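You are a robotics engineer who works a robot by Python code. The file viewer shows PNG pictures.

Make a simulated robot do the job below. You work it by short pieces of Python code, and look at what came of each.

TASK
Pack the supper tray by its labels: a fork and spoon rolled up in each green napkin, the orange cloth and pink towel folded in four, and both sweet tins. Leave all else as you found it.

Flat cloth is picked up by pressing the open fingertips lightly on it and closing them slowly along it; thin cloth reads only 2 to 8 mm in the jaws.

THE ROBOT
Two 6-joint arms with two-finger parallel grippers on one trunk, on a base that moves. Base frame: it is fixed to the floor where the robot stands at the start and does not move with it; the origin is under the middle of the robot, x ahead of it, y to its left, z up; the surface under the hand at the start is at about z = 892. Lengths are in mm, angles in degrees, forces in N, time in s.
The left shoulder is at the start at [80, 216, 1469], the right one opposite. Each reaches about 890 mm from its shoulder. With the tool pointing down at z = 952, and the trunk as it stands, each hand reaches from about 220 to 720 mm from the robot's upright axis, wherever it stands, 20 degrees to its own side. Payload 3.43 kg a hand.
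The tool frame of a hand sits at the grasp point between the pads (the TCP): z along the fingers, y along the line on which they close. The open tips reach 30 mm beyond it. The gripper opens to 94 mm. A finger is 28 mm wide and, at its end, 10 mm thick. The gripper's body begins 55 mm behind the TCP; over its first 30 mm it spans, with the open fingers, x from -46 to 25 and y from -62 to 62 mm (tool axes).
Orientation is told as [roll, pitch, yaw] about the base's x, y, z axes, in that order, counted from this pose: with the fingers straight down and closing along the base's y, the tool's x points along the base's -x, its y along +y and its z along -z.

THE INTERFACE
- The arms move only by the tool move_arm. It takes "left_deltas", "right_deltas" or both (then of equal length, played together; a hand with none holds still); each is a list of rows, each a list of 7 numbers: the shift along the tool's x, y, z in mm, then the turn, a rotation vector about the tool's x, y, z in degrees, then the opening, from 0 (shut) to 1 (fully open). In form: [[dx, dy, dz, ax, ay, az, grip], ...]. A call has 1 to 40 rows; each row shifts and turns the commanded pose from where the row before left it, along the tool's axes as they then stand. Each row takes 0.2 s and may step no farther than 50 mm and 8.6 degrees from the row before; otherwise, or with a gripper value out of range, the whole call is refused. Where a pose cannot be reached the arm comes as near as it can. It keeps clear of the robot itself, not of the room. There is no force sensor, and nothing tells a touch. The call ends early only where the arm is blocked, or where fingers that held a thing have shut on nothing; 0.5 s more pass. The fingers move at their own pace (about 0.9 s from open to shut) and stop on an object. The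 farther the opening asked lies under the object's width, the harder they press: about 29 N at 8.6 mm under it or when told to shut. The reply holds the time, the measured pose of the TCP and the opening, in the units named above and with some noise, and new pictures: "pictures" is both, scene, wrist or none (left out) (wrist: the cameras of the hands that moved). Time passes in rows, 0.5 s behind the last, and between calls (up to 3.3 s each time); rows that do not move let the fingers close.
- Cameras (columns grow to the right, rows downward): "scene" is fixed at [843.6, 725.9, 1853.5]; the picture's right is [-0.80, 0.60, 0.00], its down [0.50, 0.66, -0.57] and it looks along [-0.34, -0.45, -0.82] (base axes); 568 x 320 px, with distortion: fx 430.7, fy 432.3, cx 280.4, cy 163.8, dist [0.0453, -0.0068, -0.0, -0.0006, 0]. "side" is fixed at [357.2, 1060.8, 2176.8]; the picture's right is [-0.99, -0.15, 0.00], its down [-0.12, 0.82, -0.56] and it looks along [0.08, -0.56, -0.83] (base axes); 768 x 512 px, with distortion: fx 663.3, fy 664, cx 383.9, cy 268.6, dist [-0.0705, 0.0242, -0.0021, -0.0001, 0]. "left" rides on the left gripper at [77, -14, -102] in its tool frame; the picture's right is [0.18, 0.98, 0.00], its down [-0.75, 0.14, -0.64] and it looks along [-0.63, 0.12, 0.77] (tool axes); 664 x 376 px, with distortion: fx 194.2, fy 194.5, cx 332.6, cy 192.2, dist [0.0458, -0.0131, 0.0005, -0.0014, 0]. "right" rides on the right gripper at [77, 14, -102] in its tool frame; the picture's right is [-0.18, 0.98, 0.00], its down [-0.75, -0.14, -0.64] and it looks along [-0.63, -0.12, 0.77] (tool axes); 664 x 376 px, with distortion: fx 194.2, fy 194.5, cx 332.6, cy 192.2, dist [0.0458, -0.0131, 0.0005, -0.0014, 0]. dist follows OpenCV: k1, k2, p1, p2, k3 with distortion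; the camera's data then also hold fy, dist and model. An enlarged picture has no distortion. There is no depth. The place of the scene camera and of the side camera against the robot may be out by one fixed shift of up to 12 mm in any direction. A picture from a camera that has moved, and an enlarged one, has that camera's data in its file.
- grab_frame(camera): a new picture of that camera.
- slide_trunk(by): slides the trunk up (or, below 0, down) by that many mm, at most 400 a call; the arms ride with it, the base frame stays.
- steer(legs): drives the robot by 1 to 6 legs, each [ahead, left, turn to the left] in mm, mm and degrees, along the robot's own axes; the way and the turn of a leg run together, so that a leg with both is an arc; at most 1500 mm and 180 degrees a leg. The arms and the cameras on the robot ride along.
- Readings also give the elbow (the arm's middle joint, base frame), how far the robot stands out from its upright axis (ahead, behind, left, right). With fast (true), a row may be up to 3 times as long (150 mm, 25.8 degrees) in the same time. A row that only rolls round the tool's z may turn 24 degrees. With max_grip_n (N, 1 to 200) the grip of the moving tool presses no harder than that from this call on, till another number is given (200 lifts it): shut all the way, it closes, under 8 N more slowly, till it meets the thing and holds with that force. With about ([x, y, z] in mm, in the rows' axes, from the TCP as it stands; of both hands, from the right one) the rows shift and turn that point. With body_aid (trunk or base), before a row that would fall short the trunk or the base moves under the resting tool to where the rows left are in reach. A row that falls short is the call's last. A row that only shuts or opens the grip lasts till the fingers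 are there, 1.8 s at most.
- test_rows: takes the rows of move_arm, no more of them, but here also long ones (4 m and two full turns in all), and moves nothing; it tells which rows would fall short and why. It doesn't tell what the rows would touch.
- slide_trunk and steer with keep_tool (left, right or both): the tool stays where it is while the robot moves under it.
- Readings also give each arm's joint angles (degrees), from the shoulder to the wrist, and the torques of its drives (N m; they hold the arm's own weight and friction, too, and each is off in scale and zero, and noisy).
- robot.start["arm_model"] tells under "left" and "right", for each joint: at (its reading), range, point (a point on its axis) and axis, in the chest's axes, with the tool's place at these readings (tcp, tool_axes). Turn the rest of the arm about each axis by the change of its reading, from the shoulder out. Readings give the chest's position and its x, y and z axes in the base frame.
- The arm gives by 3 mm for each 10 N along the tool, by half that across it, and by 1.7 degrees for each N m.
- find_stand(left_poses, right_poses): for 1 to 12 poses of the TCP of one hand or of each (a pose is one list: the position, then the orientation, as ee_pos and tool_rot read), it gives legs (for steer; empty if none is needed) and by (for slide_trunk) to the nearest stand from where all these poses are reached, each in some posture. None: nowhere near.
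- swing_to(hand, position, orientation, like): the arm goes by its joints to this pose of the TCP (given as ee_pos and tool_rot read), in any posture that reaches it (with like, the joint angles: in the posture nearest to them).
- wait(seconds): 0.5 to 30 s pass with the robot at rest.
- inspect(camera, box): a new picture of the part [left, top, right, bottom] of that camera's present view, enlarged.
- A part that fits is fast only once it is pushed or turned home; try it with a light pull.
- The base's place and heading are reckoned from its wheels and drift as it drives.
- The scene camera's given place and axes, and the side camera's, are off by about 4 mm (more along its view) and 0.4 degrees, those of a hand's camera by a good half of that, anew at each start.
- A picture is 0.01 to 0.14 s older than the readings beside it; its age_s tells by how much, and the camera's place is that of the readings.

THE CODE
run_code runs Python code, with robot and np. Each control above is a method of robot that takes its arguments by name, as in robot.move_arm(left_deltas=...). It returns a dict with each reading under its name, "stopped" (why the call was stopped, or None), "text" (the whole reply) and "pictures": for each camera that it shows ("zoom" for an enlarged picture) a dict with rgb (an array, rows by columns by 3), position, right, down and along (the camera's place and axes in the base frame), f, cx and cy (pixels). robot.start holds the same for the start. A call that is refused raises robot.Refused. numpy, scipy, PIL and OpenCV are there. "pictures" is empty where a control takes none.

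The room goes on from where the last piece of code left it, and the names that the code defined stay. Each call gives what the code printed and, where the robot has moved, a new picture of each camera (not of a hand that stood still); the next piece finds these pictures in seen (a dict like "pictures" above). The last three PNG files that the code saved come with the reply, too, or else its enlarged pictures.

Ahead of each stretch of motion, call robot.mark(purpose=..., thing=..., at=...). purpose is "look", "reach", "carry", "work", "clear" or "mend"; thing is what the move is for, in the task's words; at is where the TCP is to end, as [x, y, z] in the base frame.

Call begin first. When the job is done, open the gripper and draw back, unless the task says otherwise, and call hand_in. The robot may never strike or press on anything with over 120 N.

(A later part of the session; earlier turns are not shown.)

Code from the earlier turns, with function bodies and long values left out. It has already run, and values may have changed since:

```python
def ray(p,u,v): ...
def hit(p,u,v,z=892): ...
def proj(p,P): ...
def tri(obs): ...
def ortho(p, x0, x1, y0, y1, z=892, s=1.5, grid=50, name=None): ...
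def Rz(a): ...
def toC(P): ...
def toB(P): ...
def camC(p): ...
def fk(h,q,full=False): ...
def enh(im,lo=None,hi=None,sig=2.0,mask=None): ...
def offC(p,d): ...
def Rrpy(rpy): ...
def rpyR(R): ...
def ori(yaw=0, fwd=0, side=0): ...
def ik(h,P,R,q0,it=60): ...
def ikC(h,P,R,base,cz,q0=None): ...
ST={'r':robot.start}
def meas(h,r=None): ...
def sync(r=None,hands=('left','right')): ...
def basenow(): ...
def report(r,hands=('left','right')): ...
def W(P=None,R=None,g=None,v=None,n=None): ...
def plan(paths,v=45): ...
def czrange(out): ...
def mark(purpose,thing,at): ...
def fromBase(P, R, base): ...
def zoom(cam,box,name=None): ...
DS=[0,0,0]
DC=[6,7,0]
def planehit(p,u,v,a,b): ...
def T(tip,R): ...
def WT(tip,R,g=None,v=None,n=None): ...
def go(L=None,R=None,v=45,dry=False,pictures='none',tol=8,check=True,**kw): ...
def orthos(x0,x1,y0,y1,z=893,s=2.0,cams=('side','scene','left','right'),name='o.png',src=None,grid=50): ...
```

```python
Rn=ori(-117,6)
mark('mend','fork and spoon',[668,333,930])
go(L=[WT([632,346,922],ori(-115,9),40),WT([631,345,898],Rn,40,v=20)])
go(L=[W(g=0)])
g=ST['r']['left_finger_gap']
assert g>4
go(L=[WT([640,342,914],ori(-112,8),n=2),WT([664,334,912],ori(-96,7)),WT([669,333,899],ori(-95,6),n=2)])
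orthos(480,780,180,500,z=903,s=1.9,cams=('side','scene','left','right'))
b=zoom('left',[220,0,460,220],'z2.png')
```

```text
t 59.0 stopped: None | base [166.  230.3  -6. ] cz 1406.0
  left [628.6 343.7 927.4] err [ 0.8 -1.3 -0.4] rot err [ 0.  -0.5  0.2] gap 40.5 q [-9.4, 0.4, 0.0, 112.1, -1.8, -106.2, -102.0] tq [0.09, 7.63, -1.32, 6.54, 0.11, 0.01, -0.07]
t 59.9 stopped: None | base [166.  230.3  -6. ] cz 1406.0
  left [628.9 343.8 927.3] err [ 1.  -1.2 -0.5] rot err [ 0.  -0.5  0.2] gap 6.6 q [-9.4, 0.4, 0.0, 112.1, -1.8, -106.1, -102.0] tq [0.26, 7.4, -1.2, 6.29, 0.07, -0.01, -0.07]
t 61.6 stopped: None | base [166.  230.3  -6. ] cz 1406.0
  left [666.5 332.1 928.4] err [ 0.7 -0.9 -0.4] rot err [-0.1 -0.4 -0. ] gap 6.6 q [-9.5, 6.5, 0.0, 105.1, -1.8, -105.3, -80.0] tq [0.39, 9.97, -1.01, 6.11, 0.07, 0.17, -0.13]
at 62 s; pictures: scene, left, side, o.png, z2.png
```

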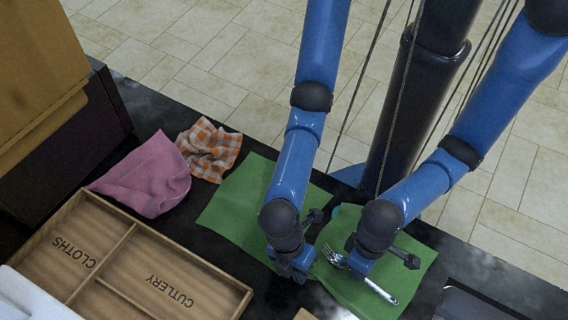

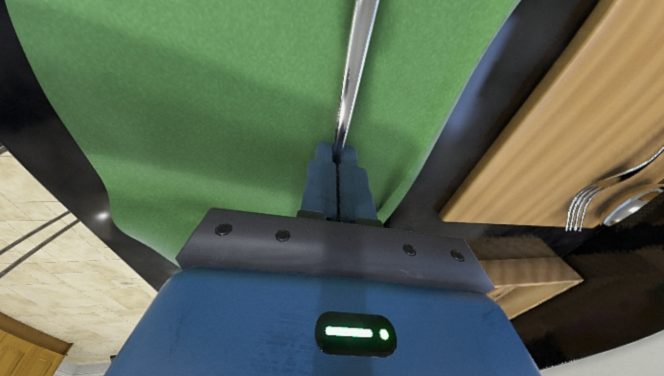

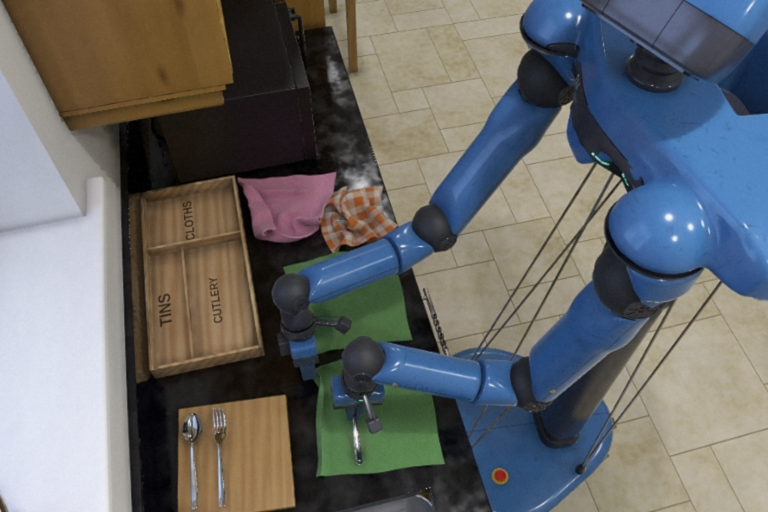

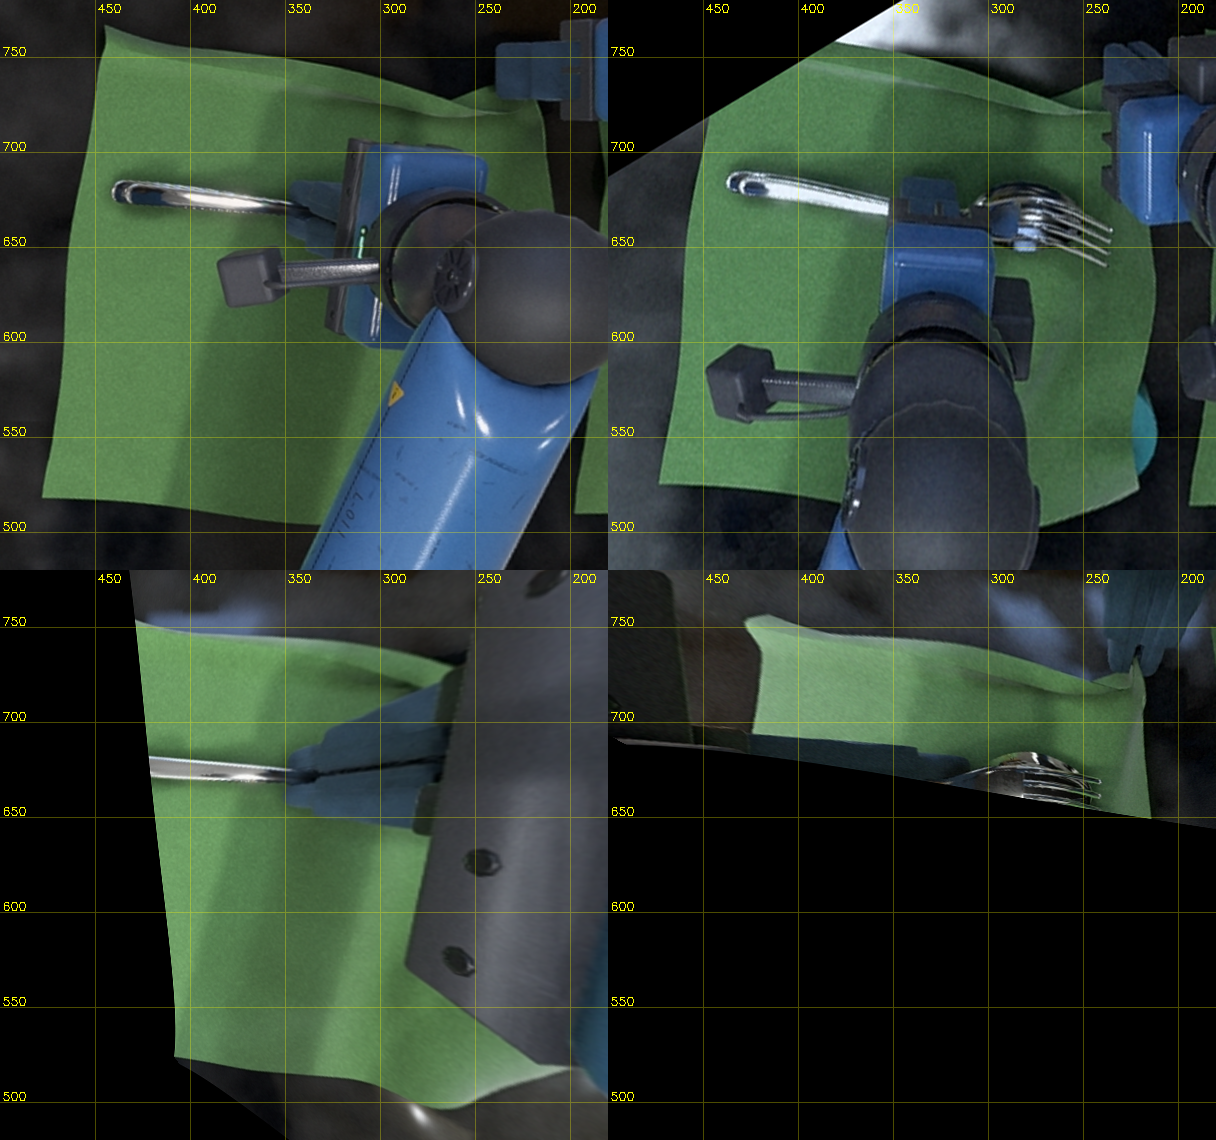

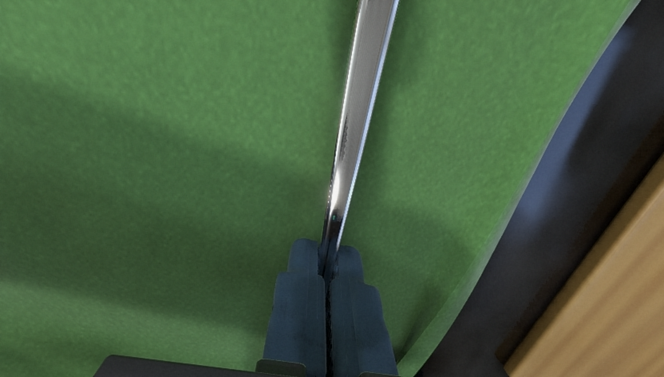

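```python
go(L=[WT([669.5,329,903],ori(-95,6),n=1),WT([669,325,899],ori(-95,6),n=1)])
mark('clear','fork and spoon',[735,425,965])
go(L=[W(g=22)],R=[W(g=30)])
mark('reach','green napkin',[745,428,962])
go(L=[WT([674,328,936],ori(-95,11),26),WT([742,425,934],ori(-95,3),34)],
   R=[WT([742,222,932],ori(15,2,10),32),WT([732,226,934],ori(85,2,0),34)],v=35)
orthos(480,800,170,490,z=895,s=1.9,cams=('side','scene','left','right'))
b=zoom('right',[220,40,500,230],'z2.png');b=zoom('left',[180,40,460,230],'z3.png')
```

```text
t 62.3 stopped: None | base [166.  230.3  -6. ] cz 1406.0
  left [666.4 323.6 928.4] err [ 0.5 -1.4 -0.4] rot err [-0.1 -0.5 -0. ] gap 6.6 q [-10.7, 6.8, 0.0, 104.6, -1.9, -105.2, -78.9] tq [0.36, 10.08, -1.17, 6.51, 0.09, 0.04, -0.12]
t 63.5 stopped: None | base [166.  230.3  -6. ] cz 1406.0
  left [666.6 323.8 928.2] err [ 0.8 -1.2 -0.6] rot err [-0.1 -0.5 -0. ] gap 21.4 q [-10.7, 6.9, 0.0, 104.5, -1.9, -105.1, -78.9] tq [0.12, 9.72, -1.03, 5.7, 0.07, 0.08, -0.08]
  right [741.  220.6 930.7] err [-0.   0.3 -1.3] rot err [-0.   0.  -0.1] gap 30.1 q [-23.3, 31.4, 0.0, 67.6, 14.4, -94.2, 19.1] tq [0.3, 18.08, -0.14, 7.18, 0.29, 0.04, 0.02]
t 66.6 stopped: None | base [166.  230.3  -6. ] cz 1406.0
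  left [741.  424.3 963.7] err [ 0.6 -0.7 -0.3] rot err [-0.  -0.5 -0.2] gap 33.4 q [4.6, 18.8, 0.0, 94.8, -0.1, -110.2, -93.8] tq [-0.19, 12.65, -1.01, 6.57, 0.04, 0.01, -0.02]
  right [730.4 226.7 962.8] err [-0.5  0.7 -1.2] rot err [ 0.2 -0.  -0. ] gap 33.1 q [-29.8, 32.8, 0.0, 72.2, -0.7, -103.0, -61.4] tq [0.43, 18.19, -0.14, 7.19, -0.04, -0.05, 0.05]
at 67 s; pictures: scene, right, left, side, o.png, z2.png, z3.png
```

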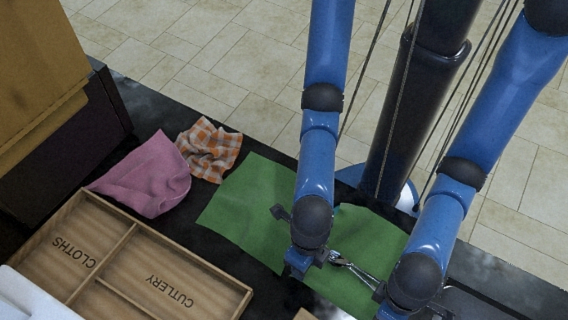

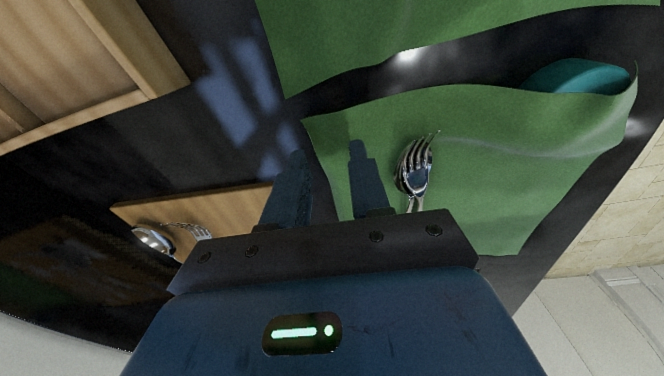

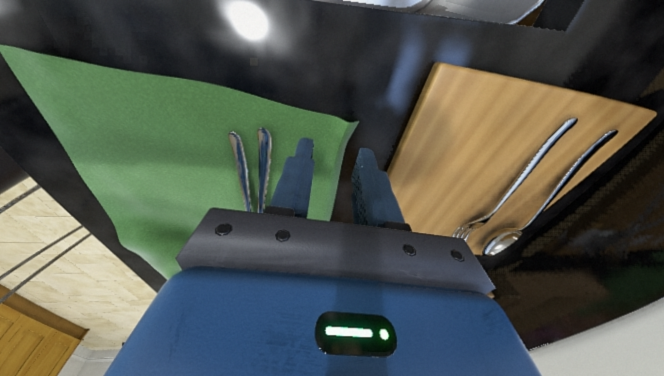

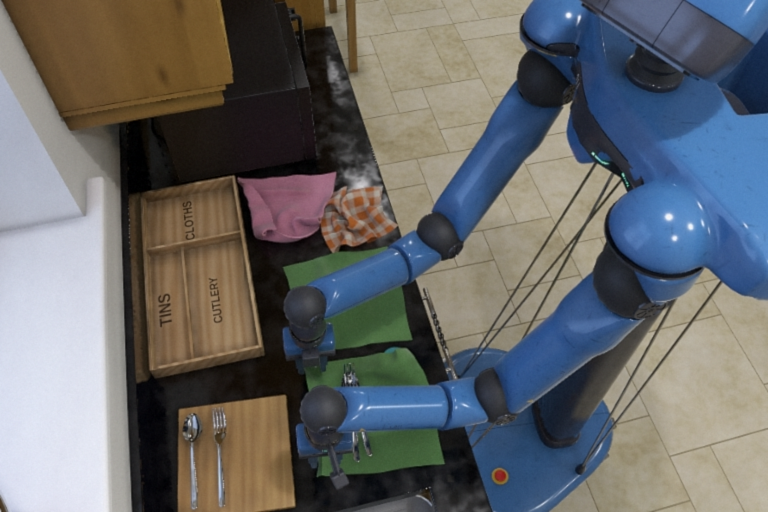

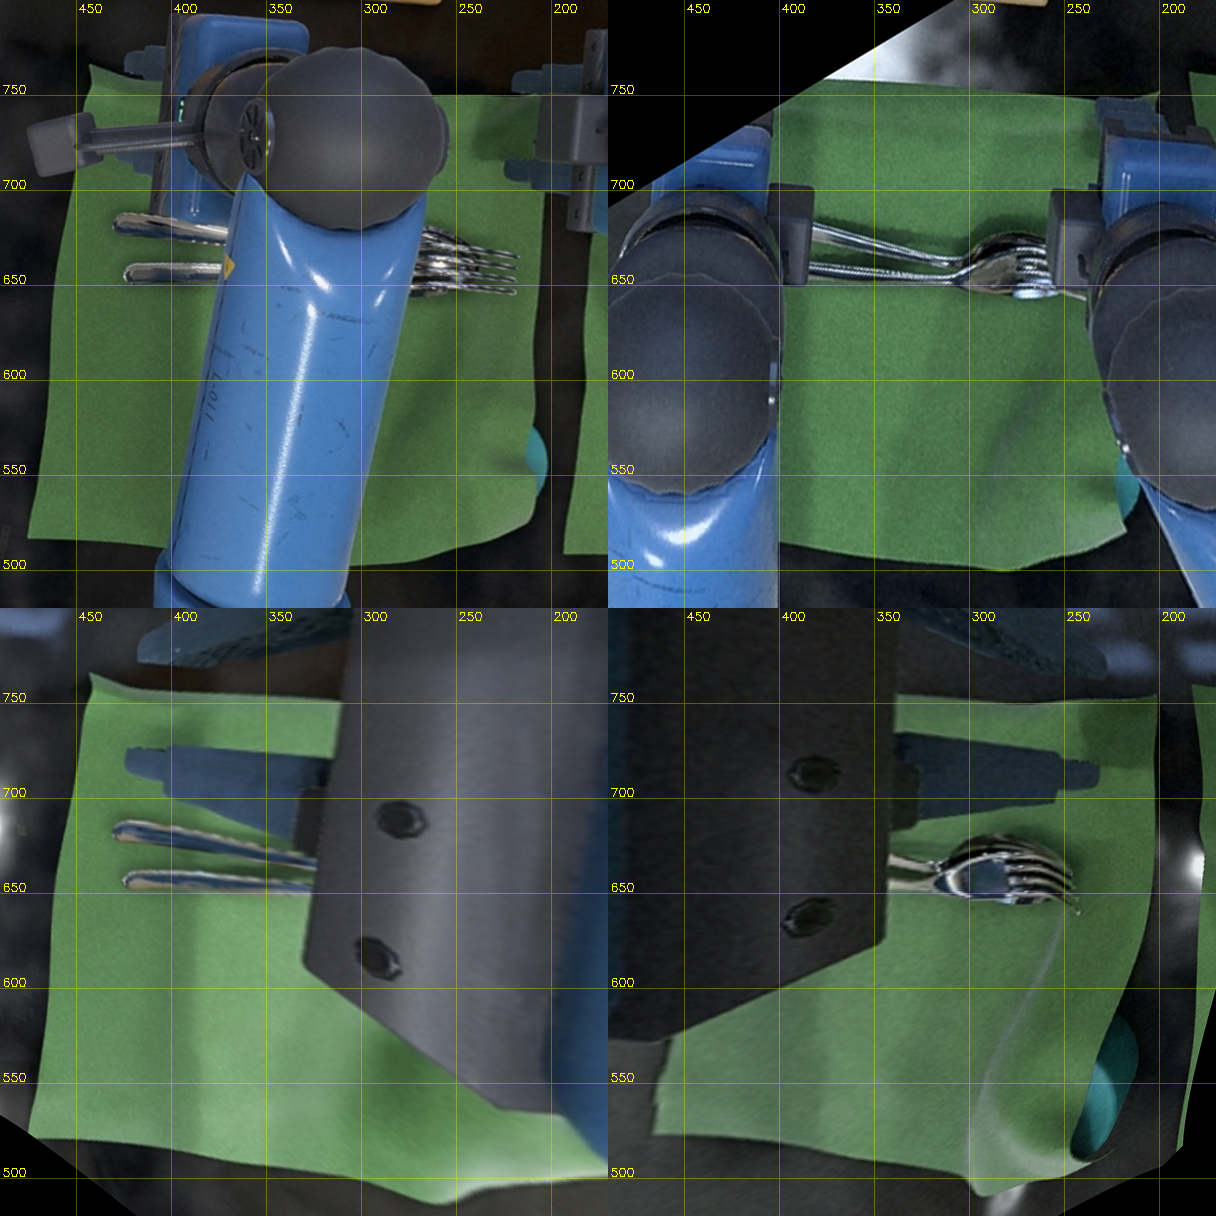

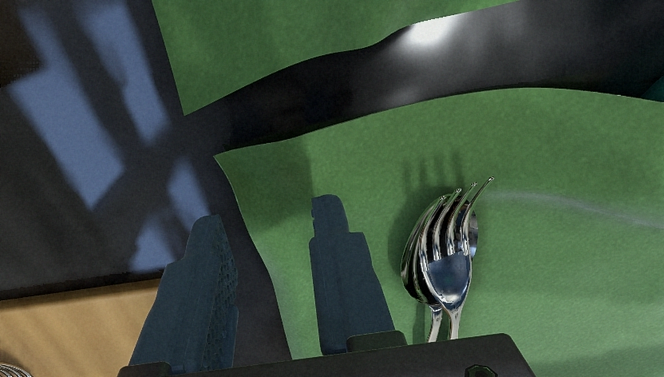

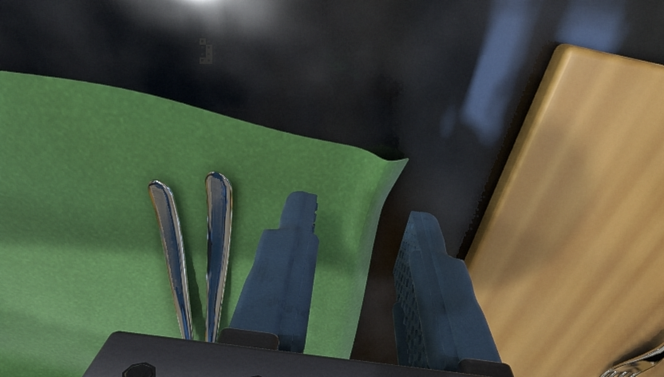

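```python
YL,YR=427,219
eL,eR=759.0,752.0
RL0,RR0=ori(-94,0),ori(87,0)
mark('reach','green napkin',[eL-17,YL,921])
go(L=[WT([eL-17,YL,891.3],RL0,28,v=16)],R=[WT([eR-17,YR,891.3],RR0,28,v=16)])
mark('work','green napkin',[630,425,940])
go(L=[WT([eL-27,YL,891.5],RL0,0,n=4),W(n=1)],R=[WT([eR-27,YR,891.5],RR0,0,n=4),W(n=1)])
assert min(ST['r']['left_finger_gap'],ST['r']['right_finger_gap'])>0.7
go(L=[WT([718,YL,914],ori(-94,8)),WT([692,YL,931],ori(-94,20)),WT([668,YL,930],ori(-94,32)),WT([646,YL,917],ori(-94,40))],
   R=[WT([712,YR,914],ori(87,8)),WT([688,YR,933],ori(87,20)),WT([662,YR,934],ori(87,32)),WT([638,YR,922],ori(87,40))],v=16)
a=zoom('left',[180,60,440,240],'z1.png');a=zoom('right',[230,60,490,240],'z2.png')
orthos(480,780,170,490,z=910,s=1.9,cams=('side','scene'))
```

```text
t 67.7 stopped: None | base [166.  230.3  -6. ] cz 1406.2
  left [742.8 425.4 923.4] err [ 0.8 -1.6  2.1] rot err [ 0.1 -0.3  0.1] gap 27.5 q [4.7, 19.6, 0.0, 86.3, -0.1, -105.5, -92.6] tq [0.29, 11.26, -1.37, 4.76, 0.13, -0.03, -0.05]
  right [734.7 219.7 923.2] err [-0.3  0.7  1.9] rot err [-0.1 -0.1  0.1] gap 28.5 q [-28.7, 33.9, 0.0, 63.1, -0.1, -97.0, -64.5] tq [0.6, 15.98, -0.21, 5.9, -0.12, -0.08, 0.0]
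t 74.0 stopped: None | base [166.  230.3  -6. ] cz 1406.0
  left [732.7 425.5 924. ] err [ 0.7 -1.5  2.5] rot err [ 0.3 -0.6 -0. ] gap 2.2 q [4.7, 17.8, 0.0, 88.9, -0.2, -106.2, -92.6] tq [-0.18, 10.05, -0.92, 4.46, 0.26, -0.26, -0.09]
  right [725.5 219.8 923.3] err [0.5 0.8 1.8] rot err [-0.1 -0.2  0.1] gap 2.1 q [-29.1, 32.2, 0.0, 66.1, -0.1, -98.1, -64.1] tq [0.41, 15.32, -0.21, 5.22, -0.05, -0.05, 0.01]
t 76.9 stopped: None | base [166.  230.3  -6. ] cz 1406.0
  left [627.5 426.7 939. ] err [ 0.8 -0.3 -1. ] rot err [-0.1 -0.6  0.1] gap 2.1 q [3.7, -20.6, 0.0, 124.6, -1.7, -63.5, -91.3] tq [0.28, 2.64, -1.15, 6.8, 0.12, 0.78, -0.12]
  right [617.6 219.3 944.4] err [-1.1  0.3 -0.6] rot err [0.2 0.2 0. ] gap 2.1 q [-45.1, -2.4, 0.0, 109.7, -24.5, -75.6, -48.6] tq [0.35, 8.88, -0.15, 7.49, -0.5, 0.55, 0.0]
at 77 s; pictures: scene, right, left, side, z1.png, z2.png, o.png
```

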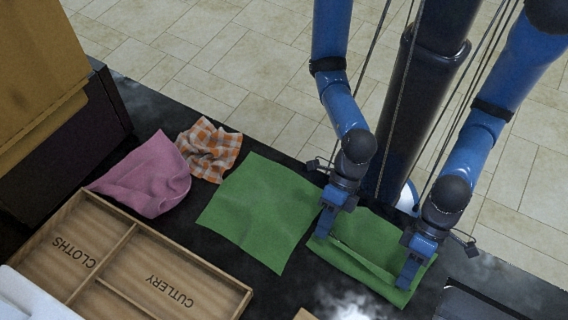

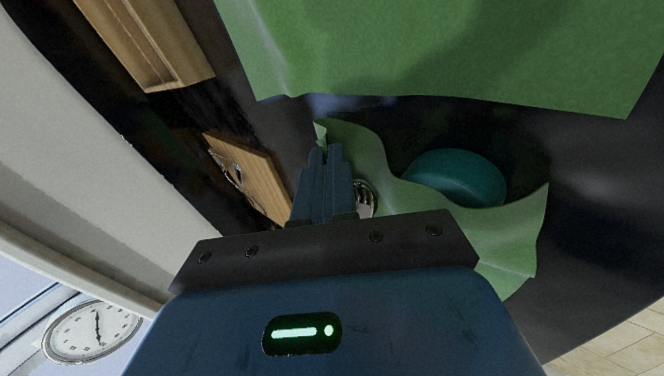

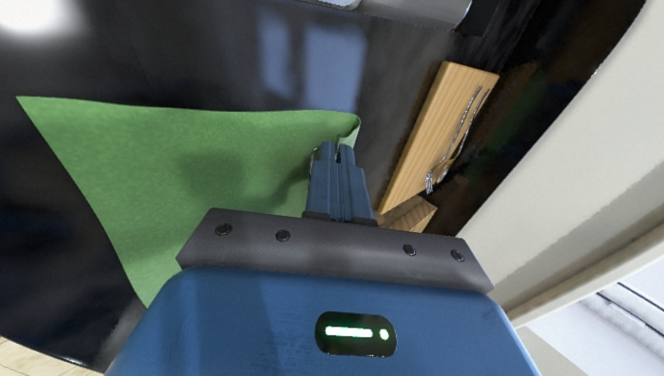

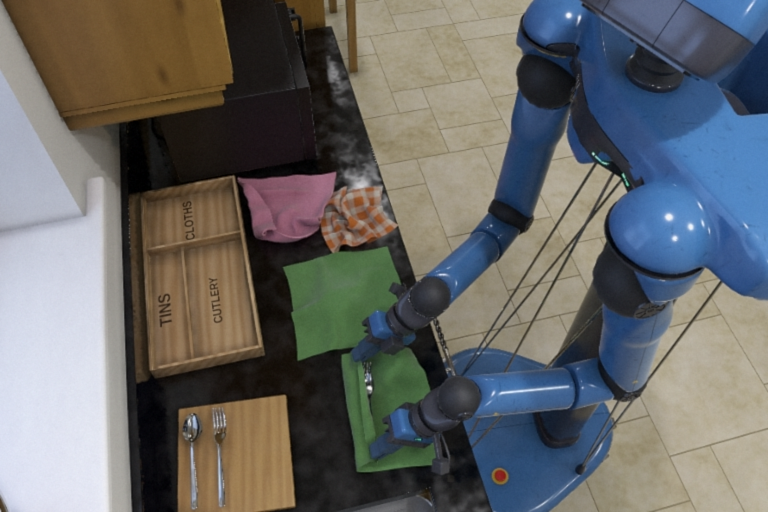

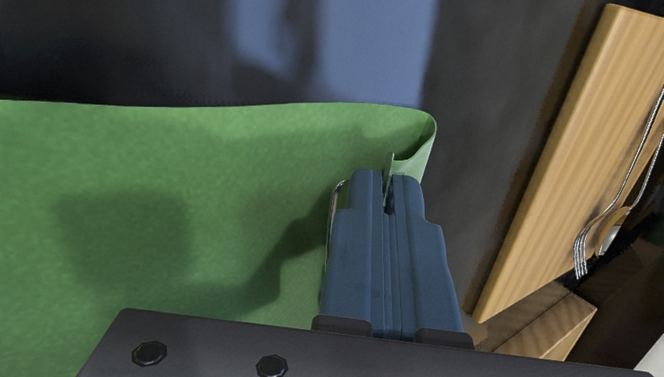

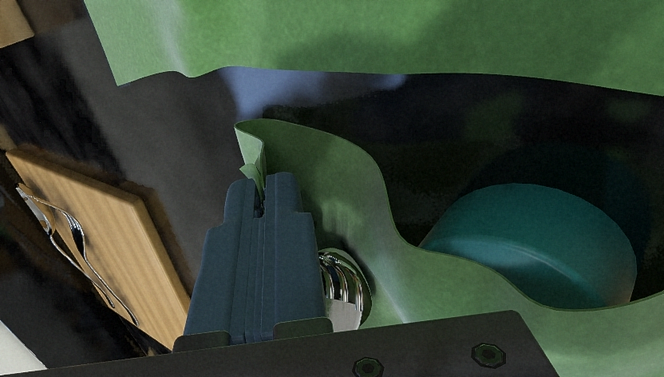

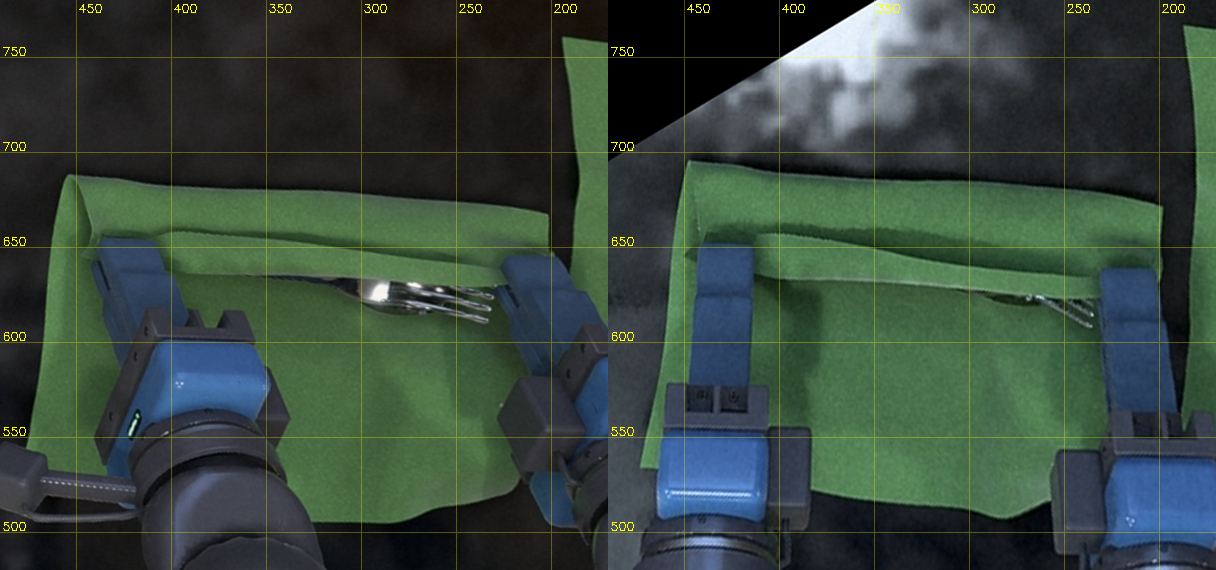

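```python
go(L=[WT([636,YL,912],ori(-94,40),n=2)],R=[WT([622,YR,921],ori(87,38),n=2)])
mark('clear','green napkin',[560,455,975])
go(L=[W(g=20)],R=[W(g=20)])
mark('reach','green napkin',[540,455,965])
go(L=[WT([616,YL+2,932],ori(-94,38),24),WT([548,455,938],ori(-94,16),30)],
   R=[WT([603,YR,944],ori(87,36),24),WT([525,225,950],ori(87,16),40)],v=25)
a=zoom('left',[150,20,470,240],'z1.png');a=zoom('right',[180,20,500,240],'z2.png')
orthos(460,760,170,500,z=900,s=1.9,cams=('side','scene','left','right'))
```

```text
t 78.0 stopped: None | base [166.  230.3  -6. ] cz 1406.0
  left [618.  426.1 934.9] err [ 1.3 -0.9 -0.1] rot err [-0.1 -0.6  0. ] gap 2.1 q [3.5, -22.3, 0.0, 125.0, -1.9, -62.2, -91.0] tq [0.32, 1.59, -1.23, 6.58, -0.05, 0.72, -0.05]
  right [602.7 219.5 944.1] err [-0.8  0.5 -0.5] rot err [ 0.1  0.1 -0. ] gap 2.1 q [-46.2, -3.3, 0.0, 111.5, -23.8, -78.3, -48.2] tq [-0.08, 8.67, -0.25, 7.12, -0.54, 0.42, 0.02]
t 78.9 stopped: None | base [166.  230.3  -6. ] cz 1406.0
  left [618.2 426.2 934.2] err [ 1.4 -0.8 -0.8] rot err [-0.2 -0.6  0.1] gap 20.2 q [3.5, -22.3, 0.0, 125.0, -1.8, -62.1, -91.0] tq [0.29, 1.58, -1.06, 6.91, -0.01, 0.75, -0.09]
  right [603.3 219.7 943.5] err [-0.2  0.7 -1.1] rot err [ 0.1  0.2 -0. ] gap 20.2 q [-46.1, -3.2, 0.0, 111.3, -23.8, -78.3, -48.3] tq [0.21, 7.87, -0.09, 7.56, -0.48, 0.53, 0.02]
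t 80.8 stopped: None | base [166.  230.3  -6. ] cz 1406.0
  left [541.  454.5 966.1] err [ 1.2 -0.5 -0.7] rot err [-0.1 -0.3  0. ] gap 31.0 q [11.2, -19.6, 0.0, 136.5, 1.6, -100.7, -98.6] tq [-0.63, 2.09, -0.9, 6.0, 0.03, 0.15, -0.07]
  right [516.5 225.  978.4] err [-0.2  0.  -0.4] rot err [ 0.1 -0.   0.1] gap 39.7 q [-48.9, -1.3, 0.0, 122.5, -11.3, -108.9, -49.0] tq [0.57, 8.6, -0.13, 6.42, -0.14, 0.12, -0.01]
at 81 s; pictures: scene, right, left, side, z1.png, z2.png, o.png
```

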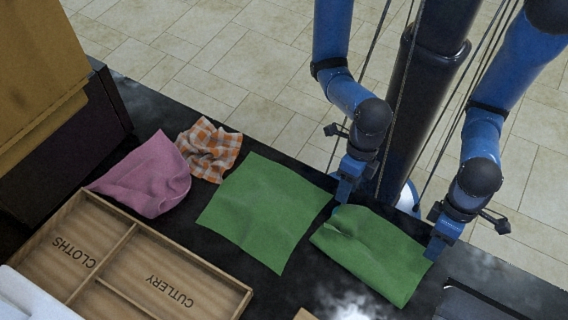

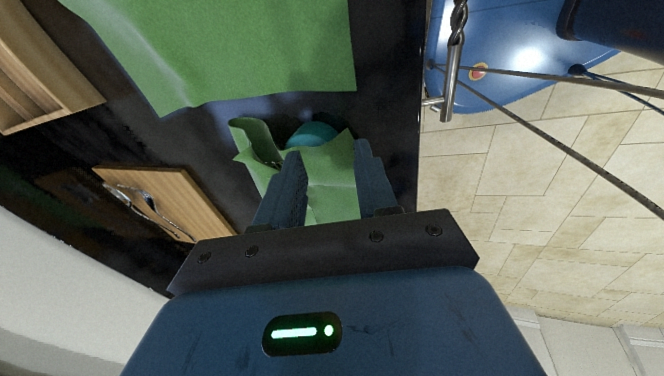

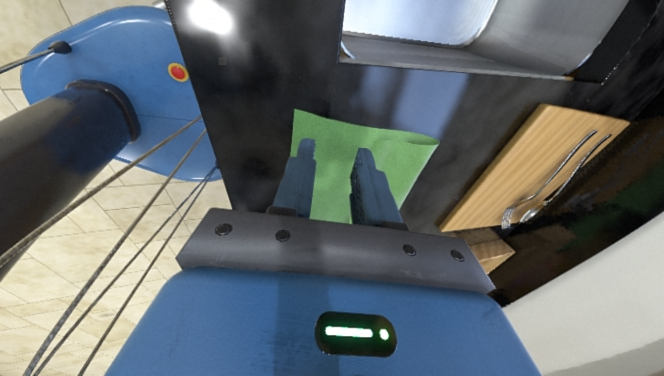

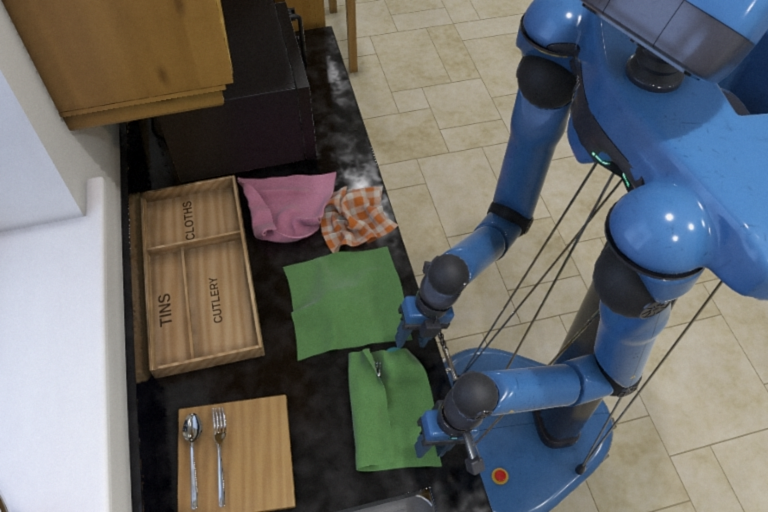

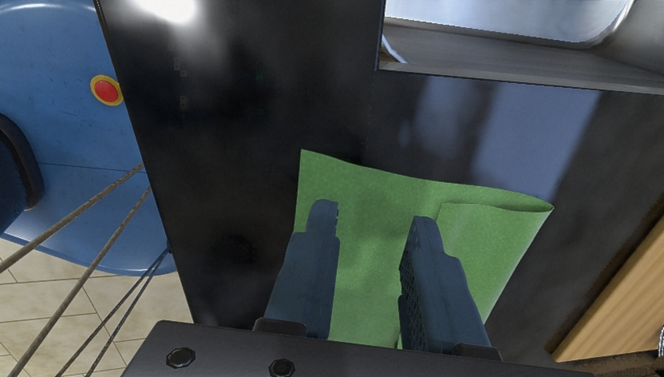

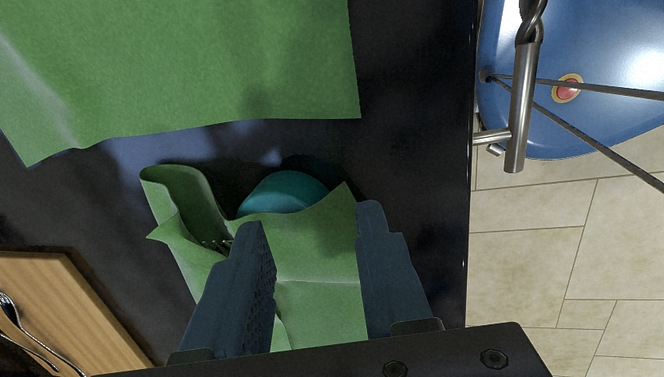

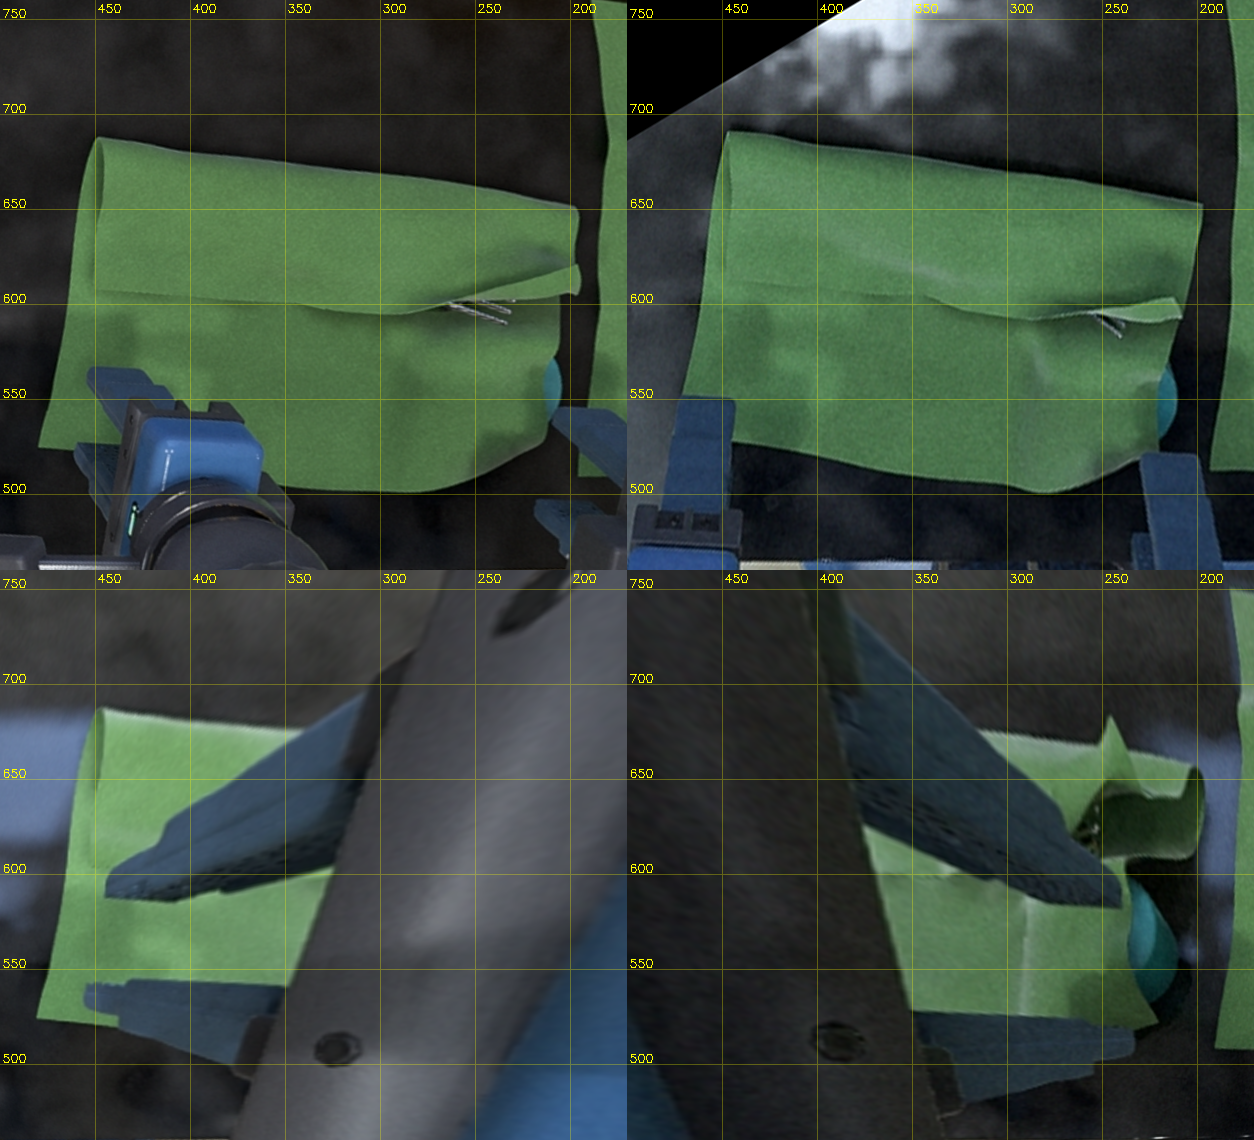

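```python
a=zoom('scene',[315,190,385,250],'z1.png');b=zoom('side',[355,335,435,395],'z2.png');c=zoom('right',[250,100,390,200],'z3.png')
```

```text
at 81 s; pictures: z1.png, z2.png, z3.png
```

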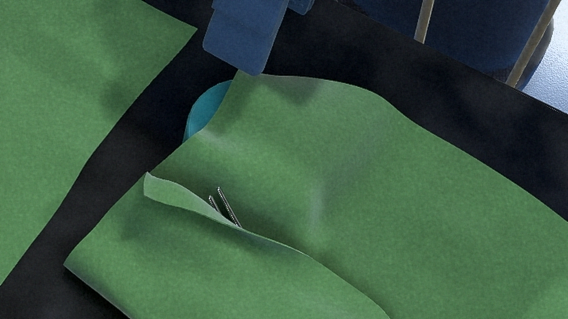

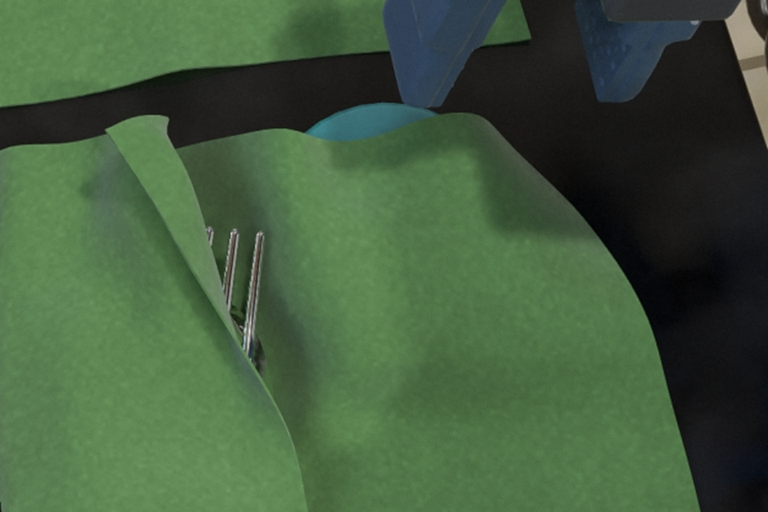

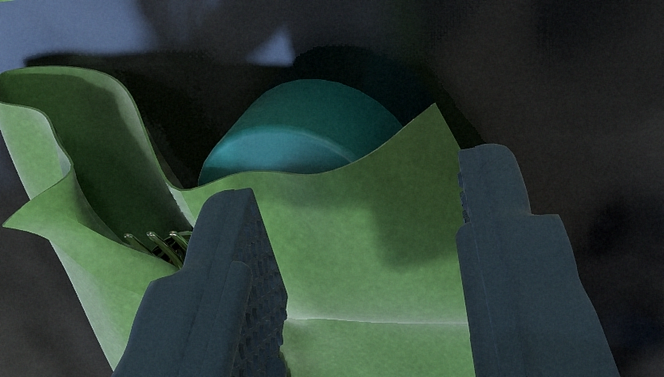

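```python
A,B,C_=offC(a,DC),offC(b,DS),camC(c)
def curvetri(p1,c1,p2,c2,zs=np.arange(890,945,0.5)):
    # for points c1 in view 1: heights at which they fall on polyline c2 in view 2
    c2=np.array(c2,float);t=np.linspace(0,len(c2)-1,400);dense=np.stack([np.interp(t,range(len(c2)),c2[:,k]) for k in (0,1)],1)
    for uv in c1:
        P=np.array([hit(p1,*uv,z) for z in zs]);q=proj(p2,P);d=np.linalg.norm(q[:,None]-dense[None],axis=2).min(1);i=d.argmin();print('  ',uv,P[i],round(d[i],1))
print('near edge');curvetri(A,[(250,74),(290,76),(330,80),(370,90),(400,111),(440,137),(500,173)],B,[(480,115),(510,145),(550,180),(590,228),(630,283),(655,337),(675,420),(700,510)])
print('side edge');curvetri(B,[(200,140),(270,128),(310,135),(350,140),(400,127),(450,113),(480,115)],C_,[(110,75),(135,110),(160,170),(185,188),(240,171),(300,173),(345,165),(400,130),(435,103)])
print('tin top');curvetri(B,[(320,124),(350,110),(385,103),(420,108)],C_,[(200,178),(215,150),(245,130),(280,126),(320,135),(355,157)])
print('tine',tri([(B,260,233),(A,219,188)]))
for z in (900,905,910,915): print('corner',hit(C_,435,103,z),hit(A,238,70,z))
```

```text
near edge
   (250, 74) [518.7 225.9 894. ] 0.3
   (290, 76) [510.5 242.8 895. ] 0.2
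   (330, 80) [505.6 260.6 900. ] 0.1
   (370, 90) [502.  279.2 902. ] 0.3
   (400, 111) [500.3 295.3 894. ] 0.6
   (440, 137) [500.9 316.7 890. ] 2.3
   (500, 173) [515.4 348.5 910. ] 67.3
side edge
   (200, 140) [599.5 211.2 912. ] 0.7
   (270, 128) [583.6 220.5 929. ] 0.3
   (310, 135) [573.9 223.  925.5] 0.4
   (350, 140) [564.  224.4 921. ] 1.0
   (400, 127) [551.3 224.7 923. ] 0.5
   (450, 113) [538.1 223.3 922. ] 0.6
   (480, 115) [529.7 221.6 914. ] 0.6
tin top
   (320, 124) [569.8 216.5 917.5] 0.5
   (350, 110) [561.6 214.7 918. ] 0.5
   (385, 103) [552.7 215.1 918.5] 1.0
   (420, 108) [544.6 218.8 919. ] 0.6
tine (array([591.7, 243. , 918. ]), [0.4, 0.4])
corner [522.  221.1 900. ] [523.1 221.  900. ]
corner [520.4 219.  905. ] [525.9 221.7 905. ]
corner [518.9 216.8 910. ] [528.7 222.5 910. ]
corner [517.4 214.7 915. ] [531.6 223.2 915. ]
at 81 s; pictures: none, as the robot has not moved
```

```python
mark('reach','green napkin',[538,464,921])
r=robot.slide_trunk(by=45,keep_tool='both');report(r);sync(r)
RL0,RR0=ori(-97,0),ori(23,0)
go(L=[WT([538,463,925],ori(-97,3),28),WT([538,464,891.3],RL0,28,v=18)],
   R=[WT([511,229.5,932],ori(25,3),37),WT([513,230.5,891.3],RR0,37,v=18)])
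c=zoom('right',[200,20,480,220],'z3.png');b=zoom('left',[200,20,480,220],'z2.png')
```

```text
t 82.4 stopped: None | base [166.  230.3  -6. ] cz 1449.0
  left [540.7 454.5 965.3] err [ 1.  -0.5 -1.5] rot err [-0.1 -0.2  0. ] gap 31.0 q [11.1, -21.7, 0.0, 129.8, 1.5, -91.9, -98.8] tq [0.6, 1.13, -0.84, 6.23, 0.08, 0.29, -0.13]
  right [516.1 226.  977.9] err [-0.7  1.  -0.9] rot err [ 0.1  0.1 -0. ] gap 39.7 q [-49.0, -3.7, 0.0, 116.7, -11.0, -100.9, -47.3] tq [0.46, 7.05, -0.14, 6.9, -0.17, 0.24, 0.04]
t 85.0 stopped: None | base [166.  230.3  -6. ] cz 1448.7
  left [538.3 463.6 923.3] err [ 0.3 -0.4  2. ] rot err [-0.  -0.2  0.1] gap 28.2 q [12.0, -13.4, 0.0, 117.3, 0.1, -103.8, -102.8] tq [0.48, 2.94, -1.13, 4.45, -0.02, -0.11, -0.1]
  right [513.1 229.8 922. ] err [ 0.1 -0.7  0.7] rot err [-0.1 -0.  -0.1] gap 37.0 q [-43.8, 1.6, 0.0, 102.1, -0.1, -103.7, 14.8] tq [0.84, 8.12, -0.22, 6.22, -0.18, -0.3, -0.04]
at 85 s; pictures: scene, right, left, side, z3.png, z2.png
```

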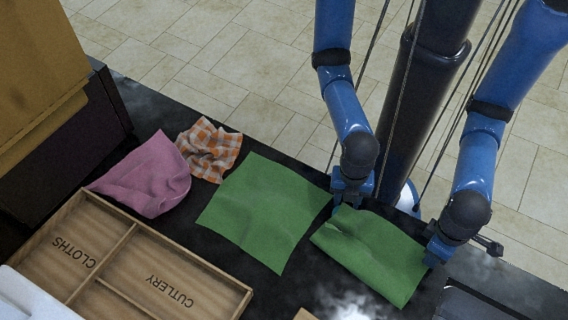

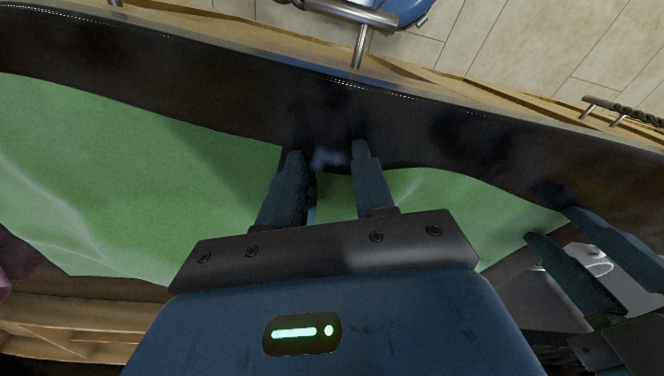

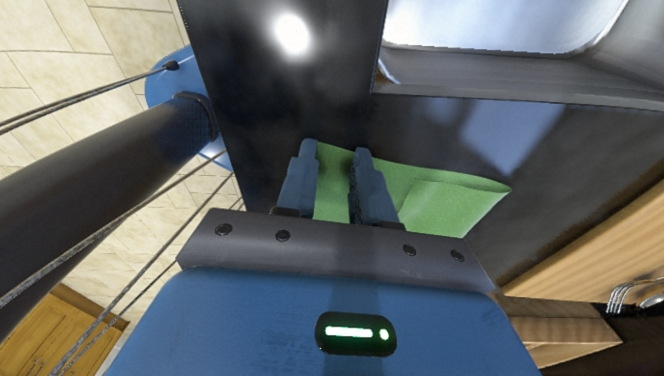

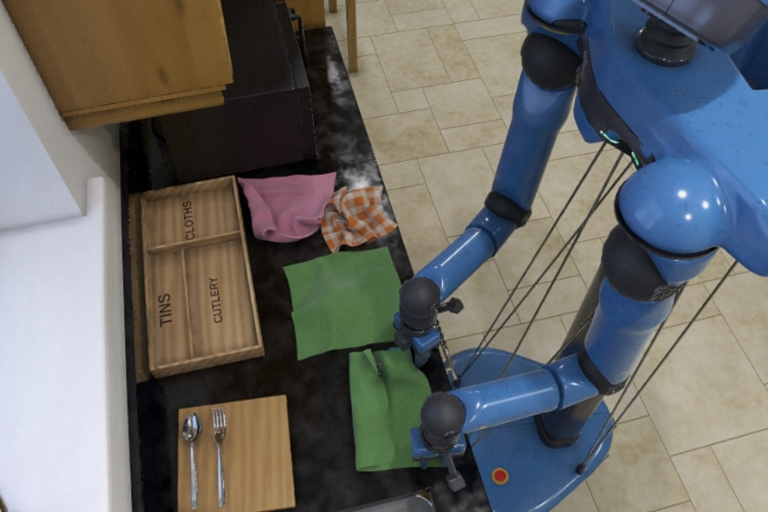

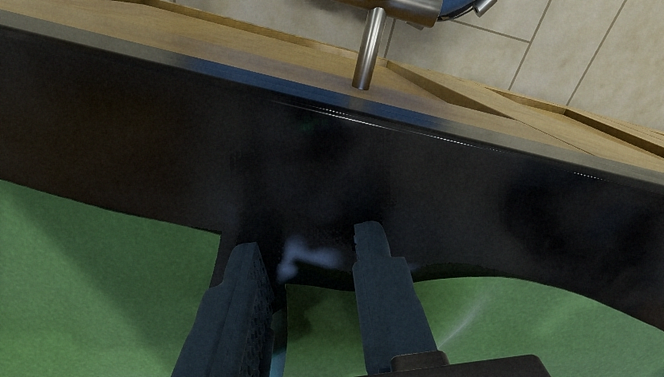

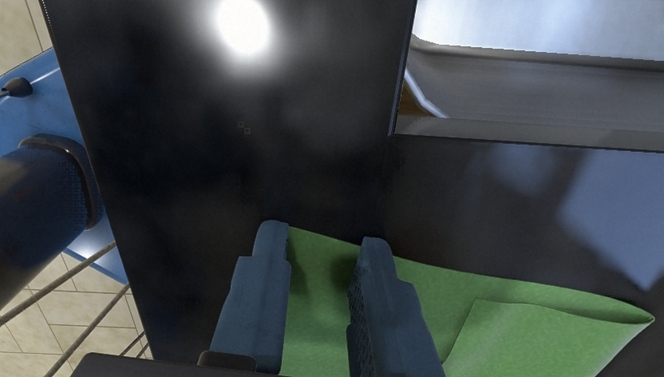

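```python
C_=camC(c);P,R=meas('right')
for uv in [(287,283),(320,287),(354,292),(416,282),(356,224),(257,243)]:
    print(uv,[ (hit(C_,*uv,z)-P)@R for z in (893,900)])
print(hit(C_,287,283,897))
a=zoom('scene',[315,180,385,240],'z1.png')
```

```text
(287, 283) [array([ -6. , -15.2,  29. ]), array([ -1.6, -13.7,  22. ])]
(320, 287) [array([-10.6,  -2. ,  29. ]), array([-5.9, -1.1, 22. ])]
(354, 292) [array([-15.8,  11.9,  29. ]), array([-10.8,  12. ,  22. ])]
(416, 282) [array([-15.5,  38.1,  28.9]), array([-10.5,  36.8,  21.9])]
(356, 224) [array([15. , 16.4, 29. ]), array([18.4, 16.3, 22. ])]
(257, 243) [array([ 14.2, -22.3,  29. ]), array([ 17.6, -20.4,  22. ])]
[521.9 217.9 897. ]
at 85 s; pictures: z1.png
```

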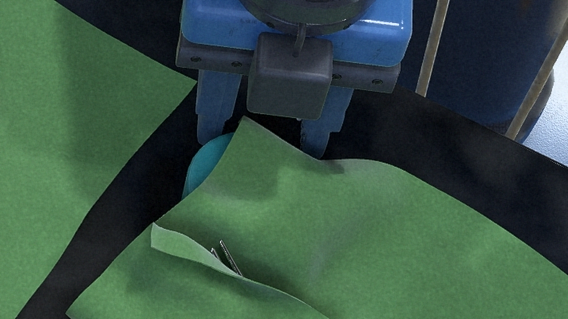

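```python
A=offC(a,DC)
X,e=tri([(A,244,116),(C_,287,283)]);print(X,e,(X-P)@R)
curvetri(A,[(260,126),(280,139),(300,150),(320,159),(350,159),(390,164)],C_,[(287,283),(320,287),(354,292),(390,290),(416,282),(450,277),(500,277),(560,288),(620,308)])
print(P,R)
```

```text
[519.  219.8 900.7] [2.1, 2.1] [ -1.5 -11.5  21.3]
   (260, 126) [519.  230.6 899.5] 0.6
   (280, 139) [519.6 241.5 898. ] 0.6
   (300, 150) [519.2 252.  896.5] 0.6
   (320, 159) [517.6 261.9 894.5] 0.6
   (350, 159) [510.3 274.  894.5] 0.4
   (390, 164) [503.6 291.3 895.5] 0.5
[513.1 229.8 922. ] [[-0.9 -0.4  0. ]
 [-0.4  0.9 -0. ]
 [-0.  -0.  -1. ]]
at 85 s; pictures: none, as the robot has not moved
```

```python
mark('work','green napkin',[725,448,942])
go(L=[WT([550,462.5,891.5],RL0,0,n=3),W(n=2)],R=[WT([512,243,891.8],RR0,0,n=3),W(n=2)])
c=zoom('right',[200,20,480,220],'z3.png');b=zoom('left',[200,20,480,220],'z2.png');a=zoom('scene',[315,180,385,240],'z1.png')
```

```text
t 86.8 stopped: None | base [166.  230.3  -6. ] cz 1448.5
  left [549.7 462.3 923.3] err [-0.3 -0.2  1.8] rot err [-0.  -0.1  0.3] gap 2.4 q [11.5, -11.6, 0.0, 115.8, 0.0, -104.2, -102.2] tq [0.41, 3.3, -0.88, 4.43, 0.0, -0.07, -0.12]
  right [511.7 242.3 921.9] err [-0.3 -0.7  0.1] rot err [ 0.   0.  -0.2] gap 1.6 q [-45.4, 2.7, 0.0, 100.9, 0.0, -103.6, 16.5] tq [0.48, 10.23, -0.05, 6.51, -0.01, -0.05, -0.02]
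at 87 s; pictures: scene, right, left, side, z3.png, z2.png, z1.png
```

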